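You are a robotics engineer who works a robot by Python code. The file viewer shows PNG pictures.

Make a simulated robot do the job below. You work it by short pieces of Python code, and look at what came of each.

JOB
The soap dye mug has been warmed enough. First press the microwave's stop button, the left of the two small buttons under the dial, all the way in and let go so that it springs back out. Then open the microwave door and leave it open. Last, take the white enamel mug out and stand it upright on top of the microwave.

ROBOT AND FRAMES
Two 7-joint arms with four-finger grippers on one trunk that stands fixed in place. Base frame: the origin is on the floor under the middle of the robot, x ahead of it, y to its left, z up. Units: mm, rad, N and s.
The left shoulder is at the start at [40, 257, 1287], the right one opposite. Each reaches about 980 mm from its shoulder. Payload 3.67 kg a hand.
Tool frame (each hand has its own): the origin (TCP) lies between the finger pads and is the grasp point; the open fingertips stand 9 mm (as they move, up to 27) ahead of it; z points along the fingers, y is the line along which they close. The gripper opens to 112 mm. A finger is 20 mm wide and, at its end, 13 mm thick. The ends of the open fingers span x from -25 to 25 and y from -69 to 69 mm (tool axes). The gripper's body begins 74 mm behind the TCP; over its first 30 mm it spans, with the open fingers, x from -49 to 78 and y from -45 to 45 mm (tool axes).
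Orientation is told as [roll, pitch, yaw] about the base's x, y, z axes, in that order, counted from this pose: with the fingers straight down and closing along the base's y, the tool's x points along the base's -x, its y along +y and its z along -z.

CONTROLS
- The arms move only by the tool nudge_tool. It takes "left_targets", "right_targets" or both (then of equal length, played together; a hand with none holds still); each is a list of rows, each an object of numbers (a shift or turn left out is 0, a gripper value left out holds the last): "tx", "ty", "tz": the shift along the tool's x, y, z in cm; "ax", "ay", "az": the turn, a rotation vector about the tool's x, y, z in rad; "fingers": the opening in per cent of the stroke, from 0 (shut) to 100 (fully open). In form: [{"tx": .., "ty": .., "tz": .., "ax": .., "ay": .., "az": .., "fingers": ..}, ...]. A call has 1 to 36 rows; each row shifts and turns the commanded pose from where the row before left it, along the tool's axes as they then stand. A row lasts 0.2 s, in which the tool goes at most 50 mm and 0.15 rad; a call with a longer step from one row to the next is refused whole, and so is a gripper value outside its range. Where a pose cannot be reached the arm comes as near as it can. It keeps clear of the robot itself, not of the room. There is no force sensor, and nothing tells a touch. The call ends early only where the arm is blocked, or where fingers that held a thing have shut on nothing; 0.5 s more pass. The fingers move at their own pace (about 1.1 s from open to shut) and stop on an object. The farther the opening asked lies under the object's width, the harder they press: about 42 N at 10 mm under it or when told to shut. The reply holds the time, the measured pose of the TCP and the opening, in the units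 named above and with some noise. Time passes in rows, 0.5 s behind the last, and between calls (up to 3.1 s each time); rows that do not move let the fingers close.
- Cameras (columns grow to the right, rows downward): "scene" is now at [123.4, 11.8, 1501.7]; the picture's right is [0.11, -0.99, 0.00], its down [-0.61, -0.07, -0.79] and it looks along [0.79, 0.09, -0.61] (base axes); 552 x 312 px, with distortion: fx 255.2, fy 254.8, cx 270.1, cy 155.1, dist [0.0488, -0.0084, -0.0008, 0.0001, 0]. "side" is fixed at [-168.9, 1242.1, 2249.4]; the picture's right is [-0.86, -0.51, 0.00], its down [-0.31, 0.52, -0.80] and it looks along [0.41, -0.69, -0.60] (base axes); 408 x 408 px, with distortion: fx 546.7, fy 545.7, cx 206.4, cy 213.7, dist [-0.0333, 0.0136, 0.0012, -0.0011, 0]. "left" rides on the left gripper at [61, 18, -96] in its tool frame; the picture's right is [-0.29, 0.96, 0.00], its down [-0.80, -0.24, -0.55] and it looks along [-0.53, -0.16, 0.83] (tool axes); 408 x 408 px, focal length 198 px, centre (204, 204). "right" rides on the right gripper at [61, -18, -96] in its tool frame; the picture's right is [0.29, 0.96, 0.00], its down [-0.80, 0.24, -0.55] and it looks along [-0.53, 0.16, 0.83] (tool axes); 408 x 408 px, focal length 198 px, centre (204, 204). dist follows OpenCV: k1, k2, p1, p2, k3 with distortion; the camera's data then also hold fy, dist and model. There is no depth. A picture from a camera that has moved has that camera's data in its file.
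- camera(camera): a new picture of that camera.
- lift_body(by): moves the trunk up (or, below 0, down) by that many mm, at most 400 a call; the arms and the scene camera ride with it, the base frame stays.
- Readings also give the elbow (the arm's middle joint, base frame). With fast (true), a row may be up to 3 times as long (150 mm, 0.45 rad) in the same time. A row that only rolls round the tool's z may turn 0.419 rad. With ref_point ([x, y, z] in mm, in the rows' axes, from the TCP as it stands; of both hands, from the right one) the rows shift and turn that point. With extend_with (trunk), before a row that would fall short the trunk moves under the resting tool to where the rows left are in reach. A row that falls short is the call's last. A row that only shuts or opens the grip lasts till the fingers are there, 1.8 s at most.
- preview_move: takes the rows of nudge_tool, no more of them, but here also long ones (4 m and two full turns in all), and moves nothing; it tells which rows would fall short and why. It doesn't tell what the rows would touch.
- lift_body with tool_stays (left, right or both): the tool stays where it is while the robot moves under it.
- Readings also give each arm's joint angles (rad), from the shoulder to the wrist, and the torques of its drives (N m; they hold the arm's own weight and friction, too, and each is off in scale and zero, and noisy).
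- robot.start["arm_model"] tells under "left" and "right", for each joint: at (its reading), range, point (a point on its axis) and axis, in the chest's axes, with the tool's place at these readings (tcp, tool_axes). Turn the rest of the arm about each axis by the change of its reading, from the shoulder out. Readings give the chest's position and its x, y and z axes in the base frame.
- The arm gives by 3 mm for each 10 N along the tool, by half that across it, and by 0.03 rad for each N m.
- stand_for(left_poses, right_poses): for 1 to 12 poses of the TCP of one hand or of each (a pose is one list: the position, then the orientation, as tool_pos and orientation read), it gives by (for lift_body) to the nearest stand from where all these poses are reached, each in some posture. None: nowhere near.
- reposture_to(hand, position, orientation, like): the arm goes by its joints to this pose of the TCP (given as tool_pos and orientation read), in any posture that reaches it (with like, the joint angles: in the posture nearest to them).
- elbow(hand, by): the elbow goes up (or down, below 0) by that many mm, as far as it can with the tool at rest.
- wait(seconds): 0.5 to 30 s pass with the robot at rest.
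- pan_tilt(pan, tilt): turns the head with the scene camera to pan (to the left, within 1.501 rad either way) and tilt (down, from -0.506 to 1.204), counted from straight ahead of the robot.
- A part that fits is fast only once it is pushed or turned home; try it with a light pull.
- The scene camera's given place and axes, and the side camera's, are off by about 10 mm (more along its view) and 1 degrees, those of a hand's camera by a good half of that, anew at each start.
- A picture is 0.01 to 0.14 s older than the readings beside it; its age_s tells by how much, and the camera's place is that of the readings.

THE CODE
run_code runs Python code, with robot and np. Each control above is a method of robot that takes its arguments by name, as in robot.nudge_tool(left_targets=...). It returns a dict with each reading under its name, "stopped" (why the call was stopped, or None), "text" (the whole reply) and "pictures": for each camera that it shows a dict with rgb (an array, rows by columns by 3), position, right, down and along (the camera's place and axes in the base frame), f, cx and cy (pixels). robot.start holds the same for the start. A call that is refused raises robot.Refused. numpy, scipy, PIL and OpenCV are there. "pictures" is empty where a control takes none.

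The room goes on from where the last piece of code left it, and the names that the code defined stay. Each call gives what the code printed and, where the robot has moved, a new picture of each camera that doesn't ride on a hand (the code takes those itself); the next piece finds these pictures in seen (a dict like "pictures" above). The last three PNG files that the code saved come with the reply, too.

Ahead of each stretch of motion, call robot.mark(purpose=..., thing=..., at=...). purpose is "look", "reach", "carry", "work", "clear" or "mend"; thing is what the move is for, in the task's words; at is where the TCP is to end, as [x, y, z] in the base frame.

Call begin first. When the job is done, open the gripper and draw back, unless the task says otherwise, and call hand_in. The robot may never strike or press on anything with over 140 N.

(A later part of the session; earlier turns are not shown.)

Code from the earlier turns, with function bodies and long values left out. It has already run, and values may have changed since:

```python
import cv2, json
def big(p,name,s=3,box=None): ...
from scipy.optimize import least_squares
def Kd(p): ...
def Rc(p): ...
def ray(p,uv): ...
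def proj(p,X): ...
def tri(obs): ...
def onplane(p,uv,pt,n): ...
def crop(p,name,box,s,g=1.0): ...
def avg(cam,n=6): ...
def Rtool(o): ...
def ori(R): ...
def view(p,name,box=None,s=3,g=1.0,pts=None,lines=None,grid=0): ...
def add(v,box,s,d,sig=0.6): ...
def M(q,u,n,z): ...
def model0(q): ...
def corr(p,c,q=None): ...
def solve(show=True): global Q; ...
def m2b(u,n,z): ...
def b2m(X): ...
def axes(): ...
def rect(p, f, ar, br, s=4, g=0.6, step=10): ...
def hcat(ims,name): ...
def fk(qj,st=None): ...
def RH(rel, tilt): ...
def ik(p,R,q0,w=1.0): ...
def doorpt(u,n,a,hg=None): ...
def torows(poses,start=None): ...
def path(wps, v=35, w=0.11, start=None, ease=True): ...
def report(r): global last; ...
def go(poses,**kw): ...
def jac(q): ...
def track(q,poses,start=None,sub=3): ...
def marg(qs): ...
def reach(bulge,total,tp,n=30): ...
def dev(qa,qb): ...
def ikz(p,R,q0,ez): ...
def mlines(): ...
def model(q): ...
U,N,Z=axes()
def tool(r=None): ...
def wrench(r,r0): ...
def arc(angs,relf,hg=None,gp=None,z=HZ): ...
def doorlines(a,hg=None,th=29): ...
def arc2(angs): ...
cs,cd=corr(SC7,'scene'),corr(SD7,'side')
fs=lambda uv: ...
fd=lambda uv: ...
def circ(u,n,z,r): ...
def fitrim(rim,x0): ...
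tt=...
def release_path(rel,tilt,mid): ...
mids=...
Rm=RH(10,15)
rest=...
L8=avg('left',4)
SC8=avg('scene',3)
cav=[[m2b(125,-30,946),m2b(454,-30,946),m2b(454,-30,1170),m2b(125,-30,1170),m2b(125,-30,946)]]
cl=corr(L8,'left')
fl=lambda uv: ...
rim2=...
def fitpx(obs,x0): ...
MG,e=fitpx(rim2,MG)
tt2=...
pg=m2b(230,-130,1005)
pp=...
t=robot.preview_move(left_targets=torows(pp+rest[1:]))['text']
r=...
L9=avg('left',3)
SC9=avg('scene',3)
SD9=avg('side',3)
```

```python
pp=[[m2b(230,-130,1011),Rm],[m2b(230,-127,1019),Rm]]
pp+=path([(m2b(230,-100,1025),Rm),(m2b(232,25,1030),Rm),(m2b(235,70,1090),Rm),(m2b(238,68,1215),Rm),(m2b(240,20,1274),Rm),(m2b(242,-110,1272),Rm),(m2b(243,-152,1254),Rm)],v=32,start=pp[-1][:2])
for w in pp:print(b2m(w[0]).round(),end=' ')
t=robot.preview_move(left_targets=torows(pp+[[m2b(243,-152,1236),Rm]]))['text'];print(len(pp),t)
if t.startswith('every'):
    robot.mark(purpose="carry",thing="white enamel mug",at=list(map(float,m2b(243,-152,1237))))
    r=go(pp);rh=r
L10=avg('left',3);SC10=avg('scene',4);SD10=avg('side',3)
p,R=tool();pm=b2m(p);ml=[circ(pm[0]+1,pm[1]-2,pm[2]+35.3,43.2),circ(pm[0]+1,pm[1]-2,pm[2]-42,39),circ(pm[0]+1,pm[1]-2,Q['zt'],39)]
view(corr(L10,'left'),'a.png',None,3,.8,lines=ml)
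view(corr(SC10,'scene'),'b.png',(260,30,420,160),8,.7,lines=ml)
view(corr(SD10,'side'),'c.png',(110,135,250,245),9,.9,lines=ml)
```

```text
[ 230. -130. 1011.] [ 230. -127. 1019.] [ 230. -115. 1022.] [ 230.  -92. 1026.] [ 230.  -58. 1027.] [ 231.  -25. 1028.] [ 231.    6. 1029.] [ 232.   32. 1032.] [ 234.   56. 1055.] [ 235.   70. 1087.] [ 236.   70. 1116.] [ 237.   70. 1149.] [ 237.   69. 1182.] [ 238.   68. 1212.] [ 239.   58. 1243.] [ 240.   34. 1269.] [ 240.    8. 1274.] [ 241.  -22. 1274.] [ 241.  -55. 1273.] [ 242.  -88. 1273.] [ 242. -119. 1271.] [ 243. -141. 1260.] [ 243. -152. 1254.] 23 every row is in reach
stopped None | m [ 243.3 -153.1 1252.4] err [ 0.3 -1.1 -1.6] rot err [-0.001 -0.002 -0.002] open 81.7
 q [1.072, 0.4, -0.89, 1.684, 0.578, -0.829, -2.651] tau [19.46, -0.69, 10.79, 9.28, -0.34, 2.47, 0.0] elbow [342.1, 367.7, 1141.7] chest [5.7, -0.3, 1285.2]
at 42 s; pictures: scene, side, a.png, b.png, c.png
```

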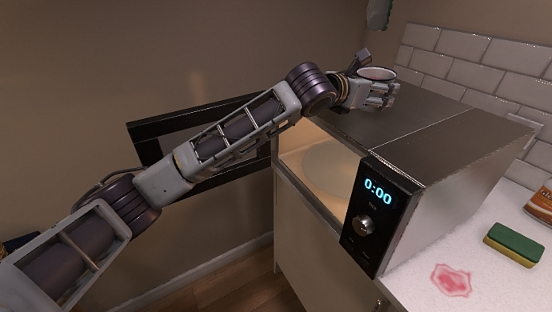

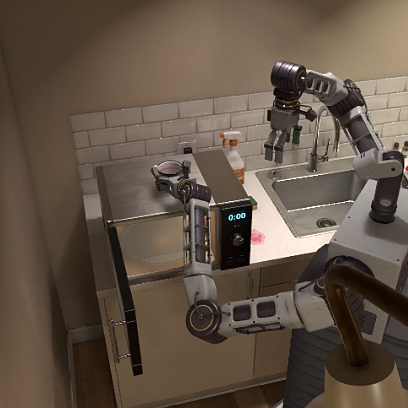

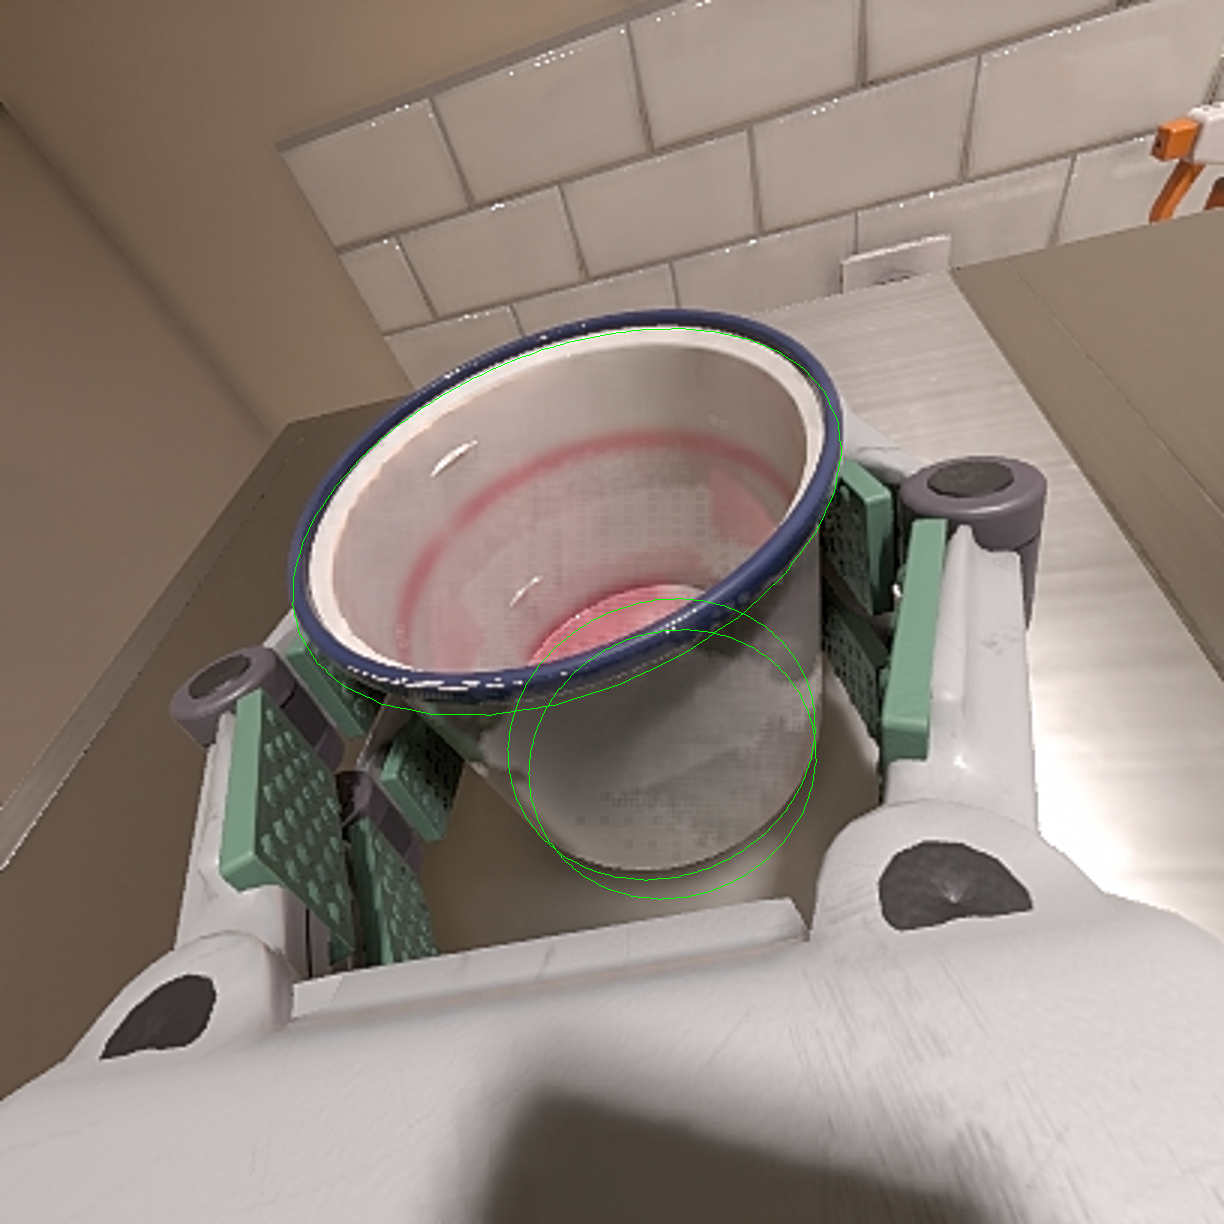

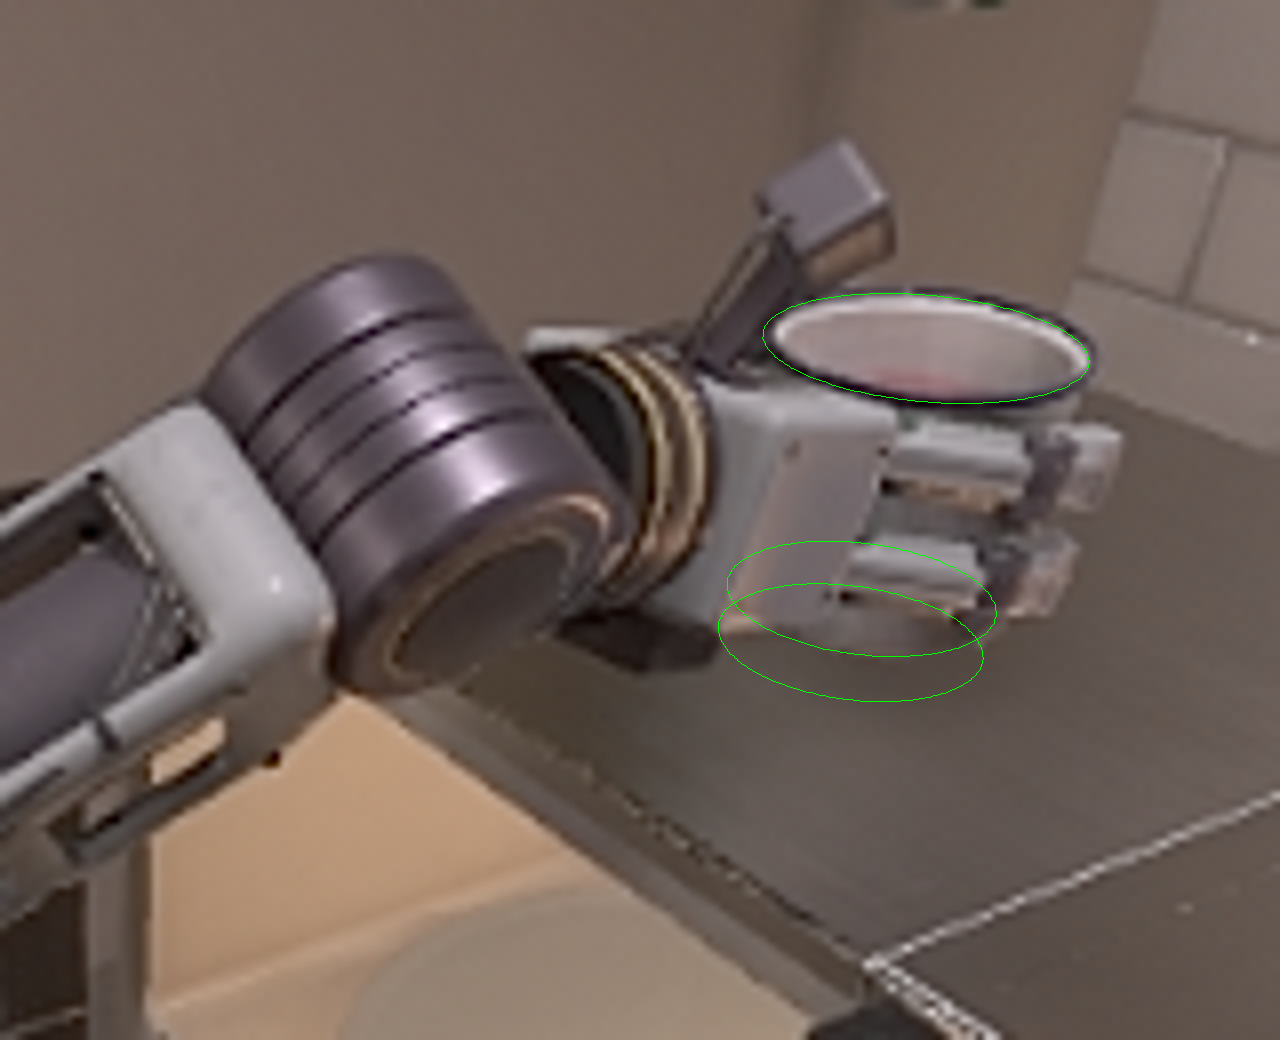

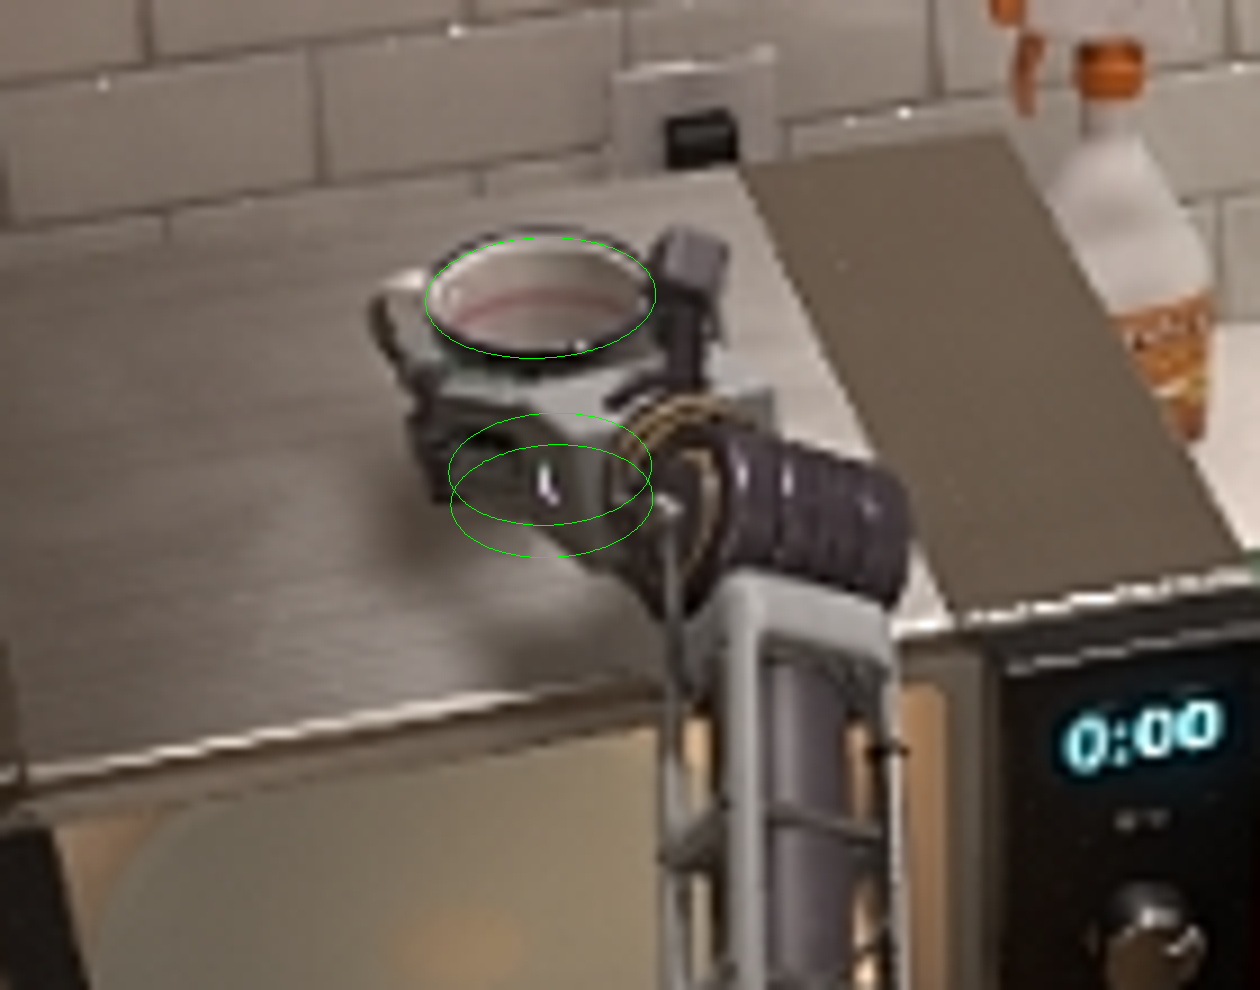

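```python
r=go([[m2b(243,-152,z),Rm] for z in(1248,1242,1238,1235.5,1233.5)])
print(wrench(r,rh))
L11=avg('left',3);SC11=avg('scene',4)
view(corr(L11,'left'),'a.png',None,3,.8,lines=ml[2:])
view(corr(SC11,'scene'),'b.png',(260,30,420,160),8,.7,lines=ml[2:])
```

```text
stopped None | m [ 241.1 -152.  1240.8] err [-1.9 -0.   7.3] rot err [-0.004  0.006 -0.002] open 81.7
 q [1.054, 0.405, -0.897, 1.684, 0.562, -0.805, -2.646] tau [11.44, 1.0, 3.82, 3.03, 0.36, -1.44, -0.14] elbow [341.4, 370.3, 1142.2] chest [4.7, -1.1, 1286.1]
[  3.282  -8.459 -13.184]
at 44 s; pictures: scene, side, a.png, b.png
```

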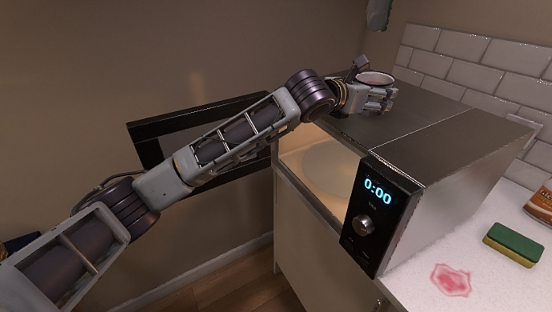

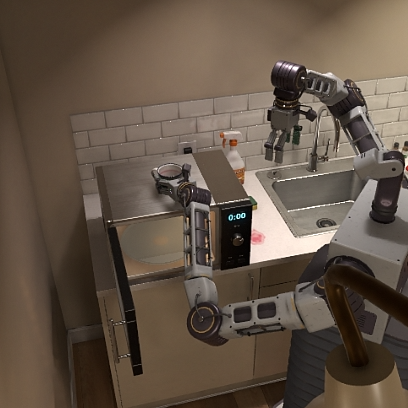

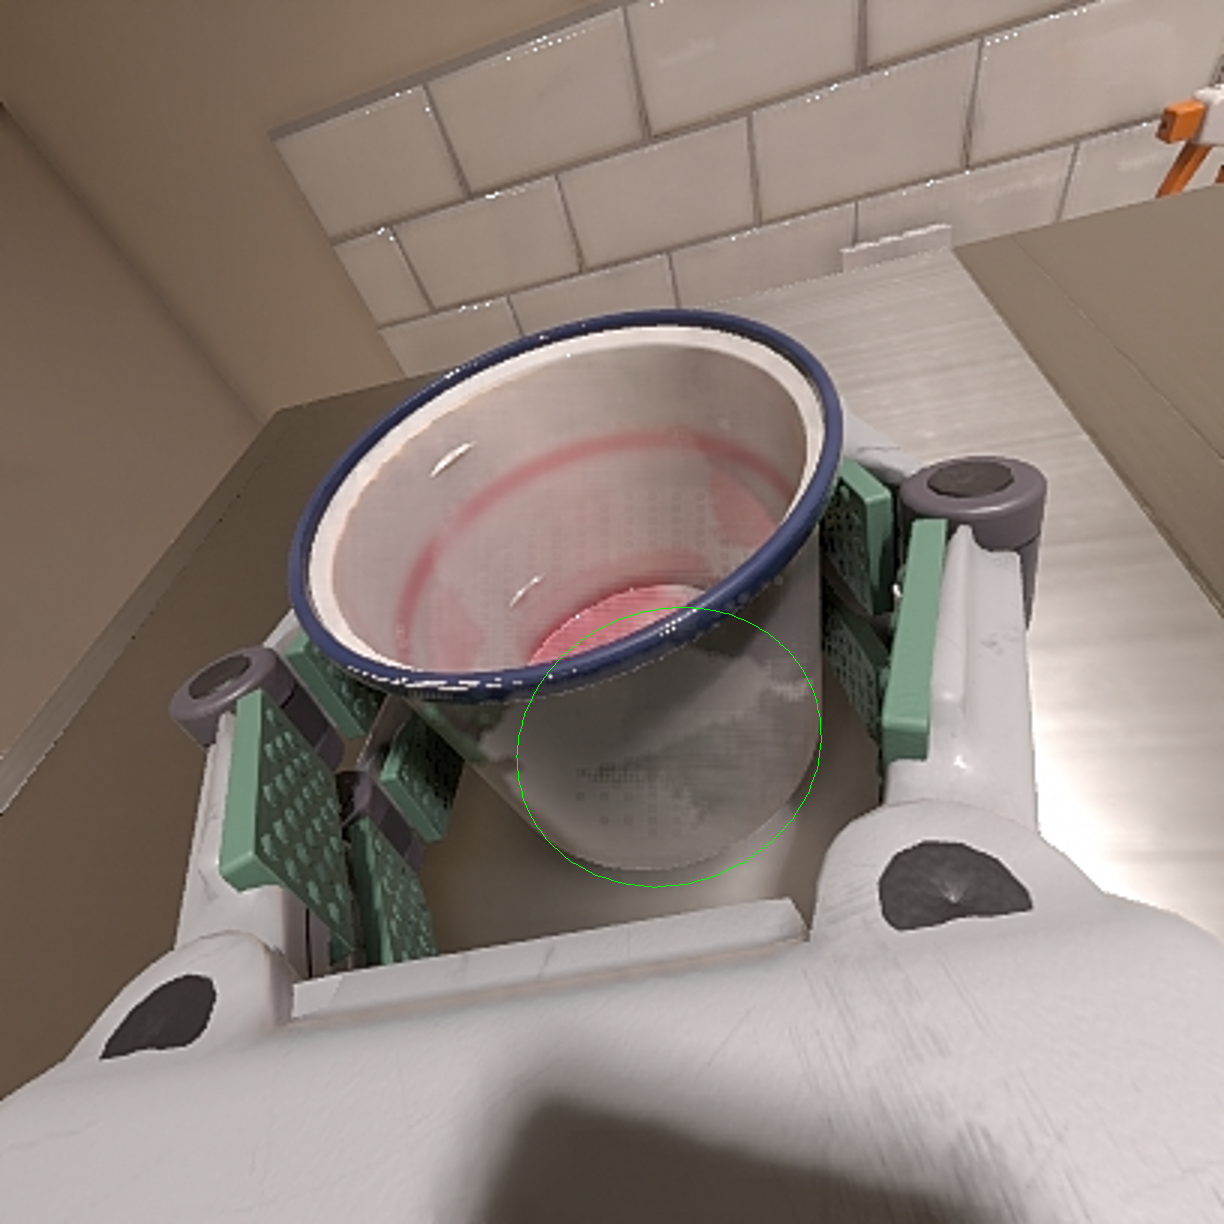

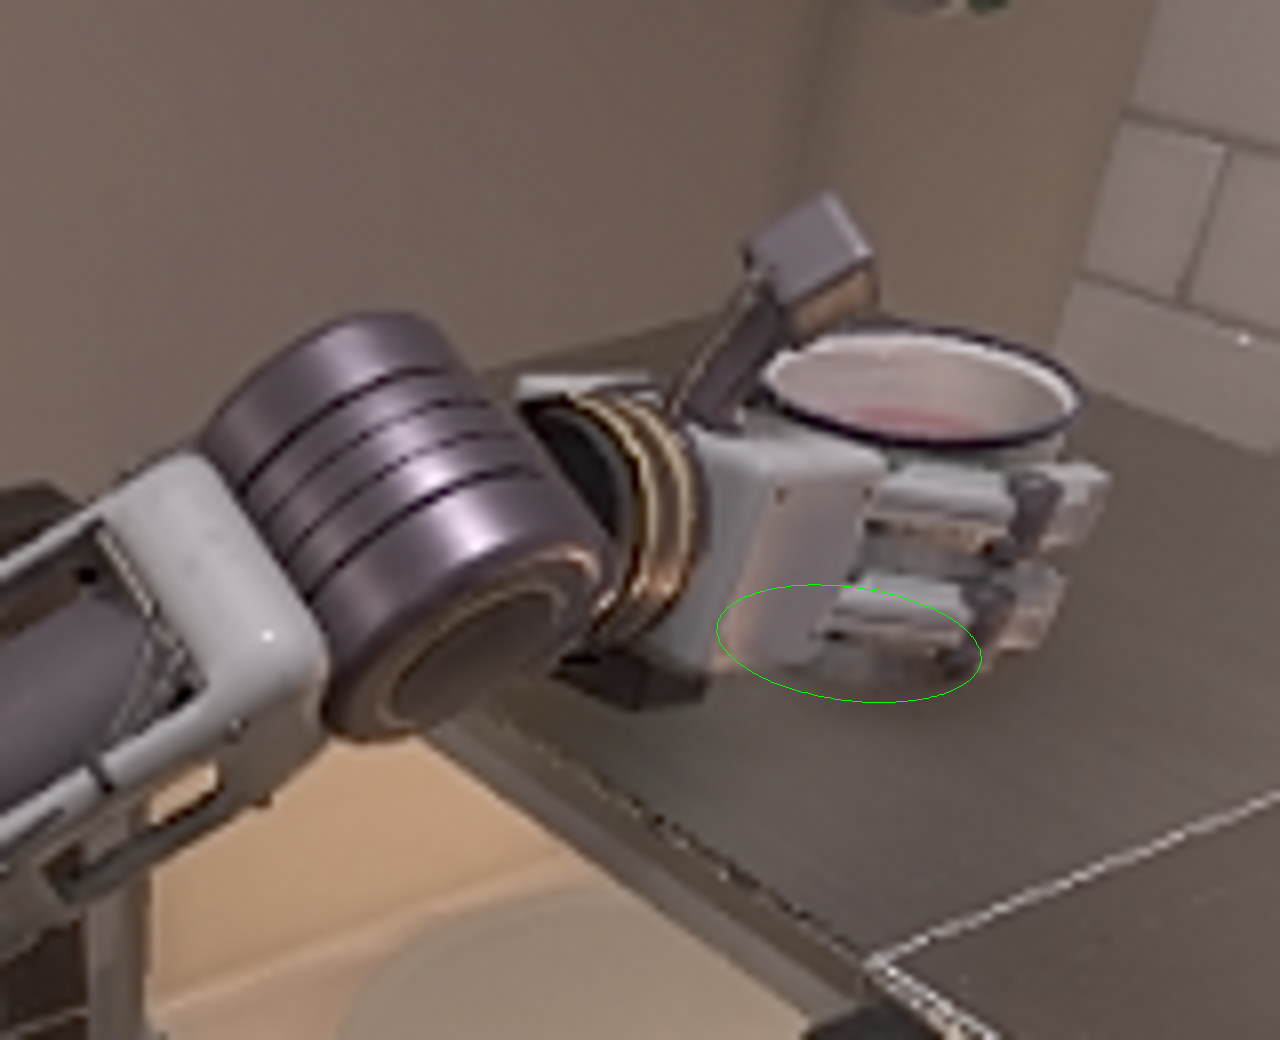

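```python
p0=m2b(242,-152,1240.7);zt=Rm[:,2]
pp=[[p0,Rm],[p0,Rm,100]]+[[p0-d*zt,Rm] for d in(8,28,58,92,125,155,175,183)]
t=robot.preview_move(left_targets=torows(pp))['text'];print(t)
robot.mark(purpose="clear",thing="white enamel mug",at=list(map(float,pp[-1][0])))
r=go(pp)
L12=avg('left',3);SC12=avg('scene',4);SD12=avg('side',3)
view(corr(L12,'left'),'a.png',None,2,.8)
view(corr(SC12,'scene'),'b.png',None,3,.65,lines=doorlines(89)+mlines()[:1])
view(corr(SD12,'side'),'c.png',None,3,.8)
```

```text
every row is in reach
stopped None | m [ 209.8   22.2 1288.1] err [-1.5  0.1  0. ] rot err [-0.003 -0.002  0.002] open 111.6
 q [0.909, 0.782, -0.707, 2.244, 0.689, -0.997, -2.529] tau [14.07, 2.18, 9.55, 4.43, -0.53, 1.71, 0.01] elbow [267.6, 490.0, 1144.9] chest [4.0, 1.7, 1287.0]
at 47 s; pictures: scene, side, a.png, b.png, c.png
```

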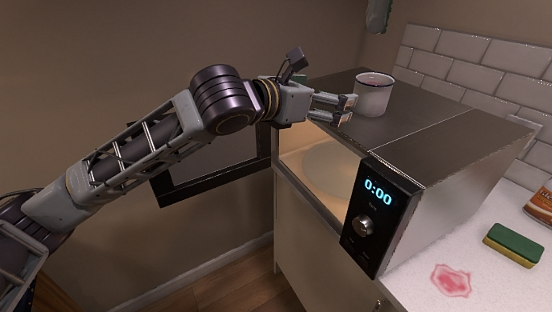

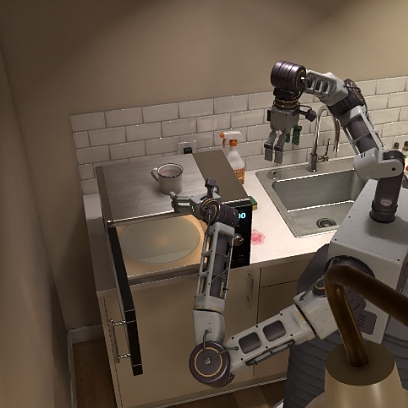

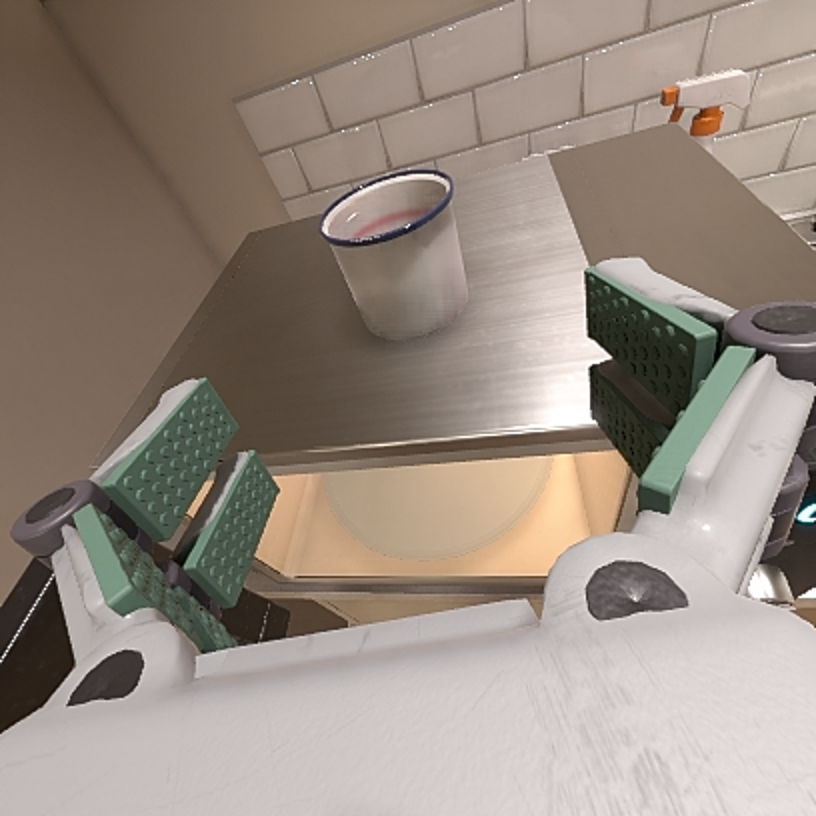

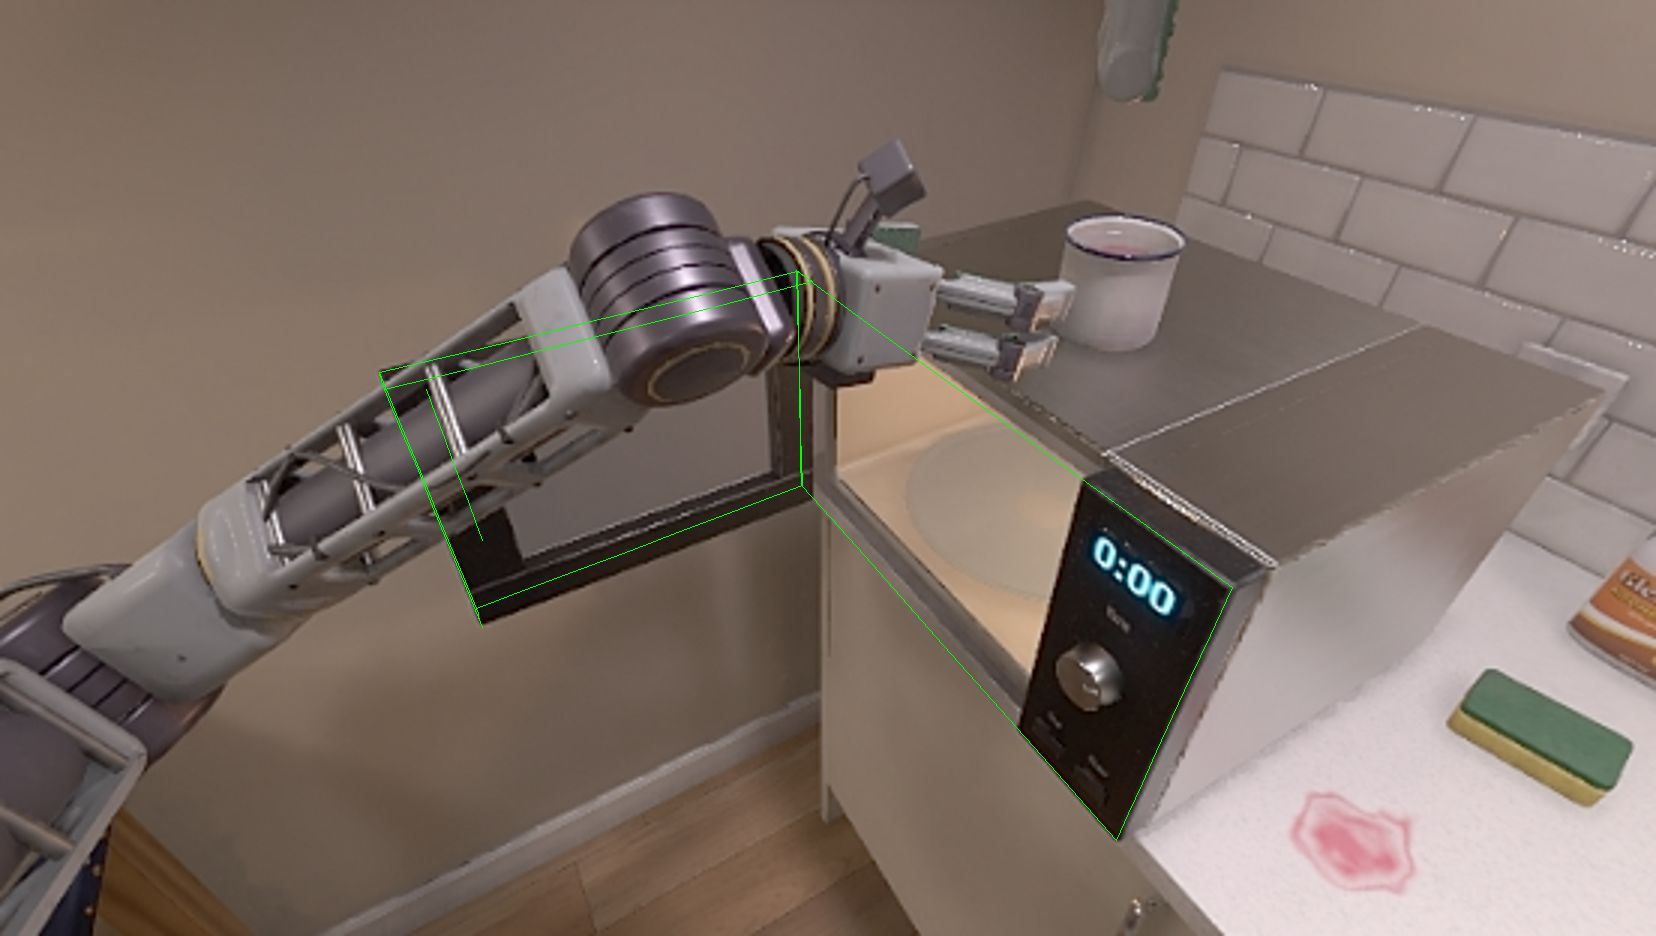

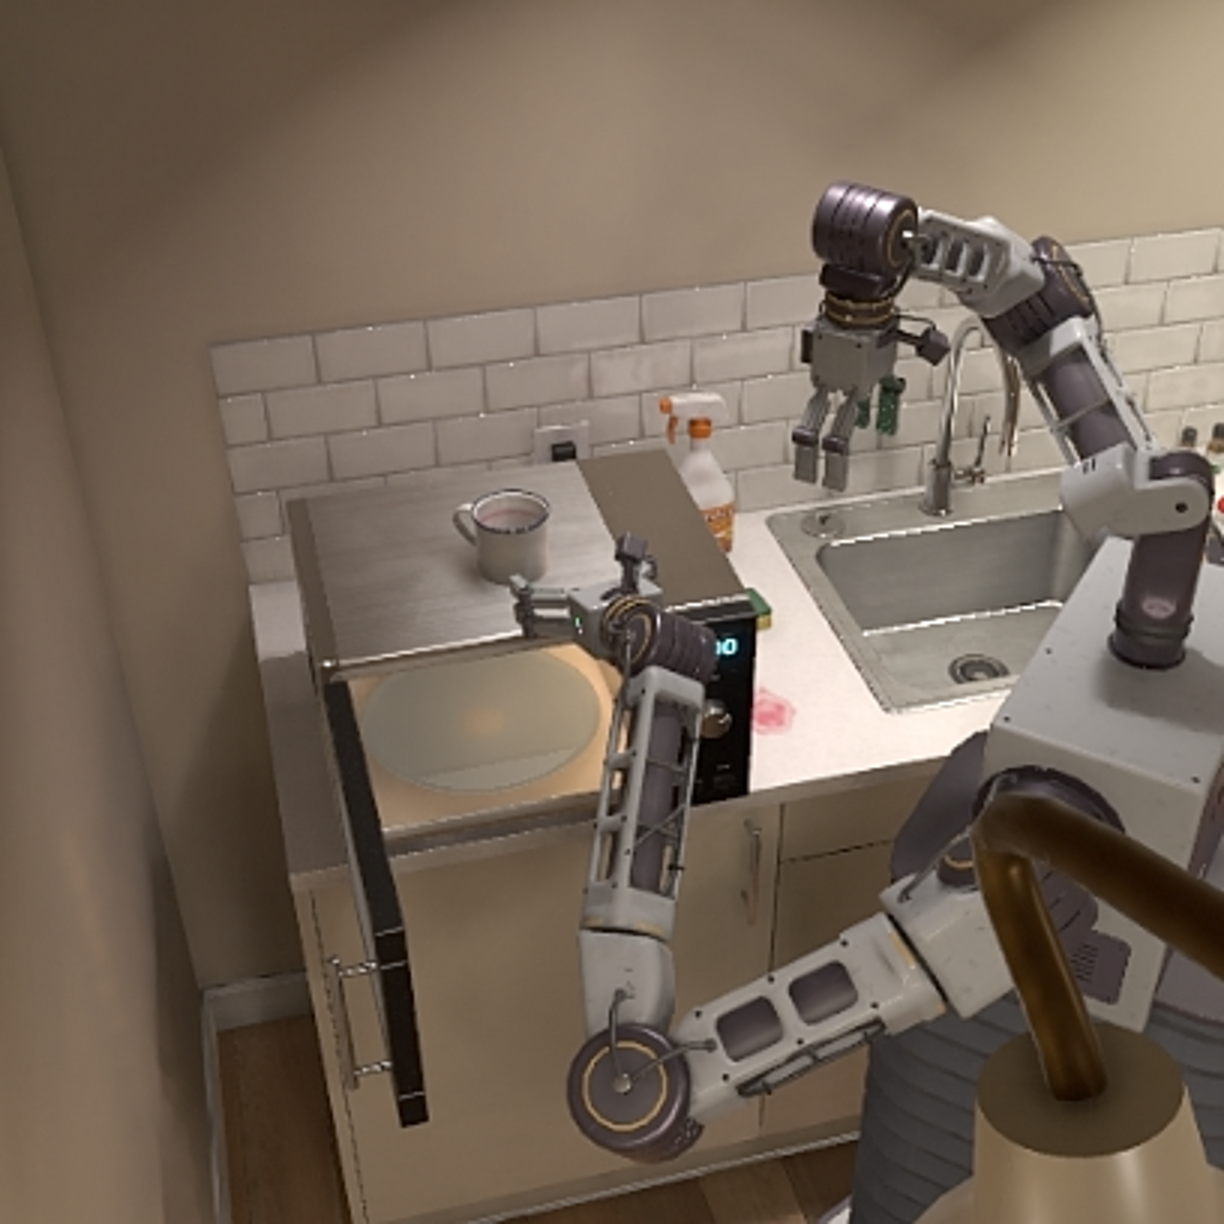

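Request:
hand_in()

```text
Handed in.
```

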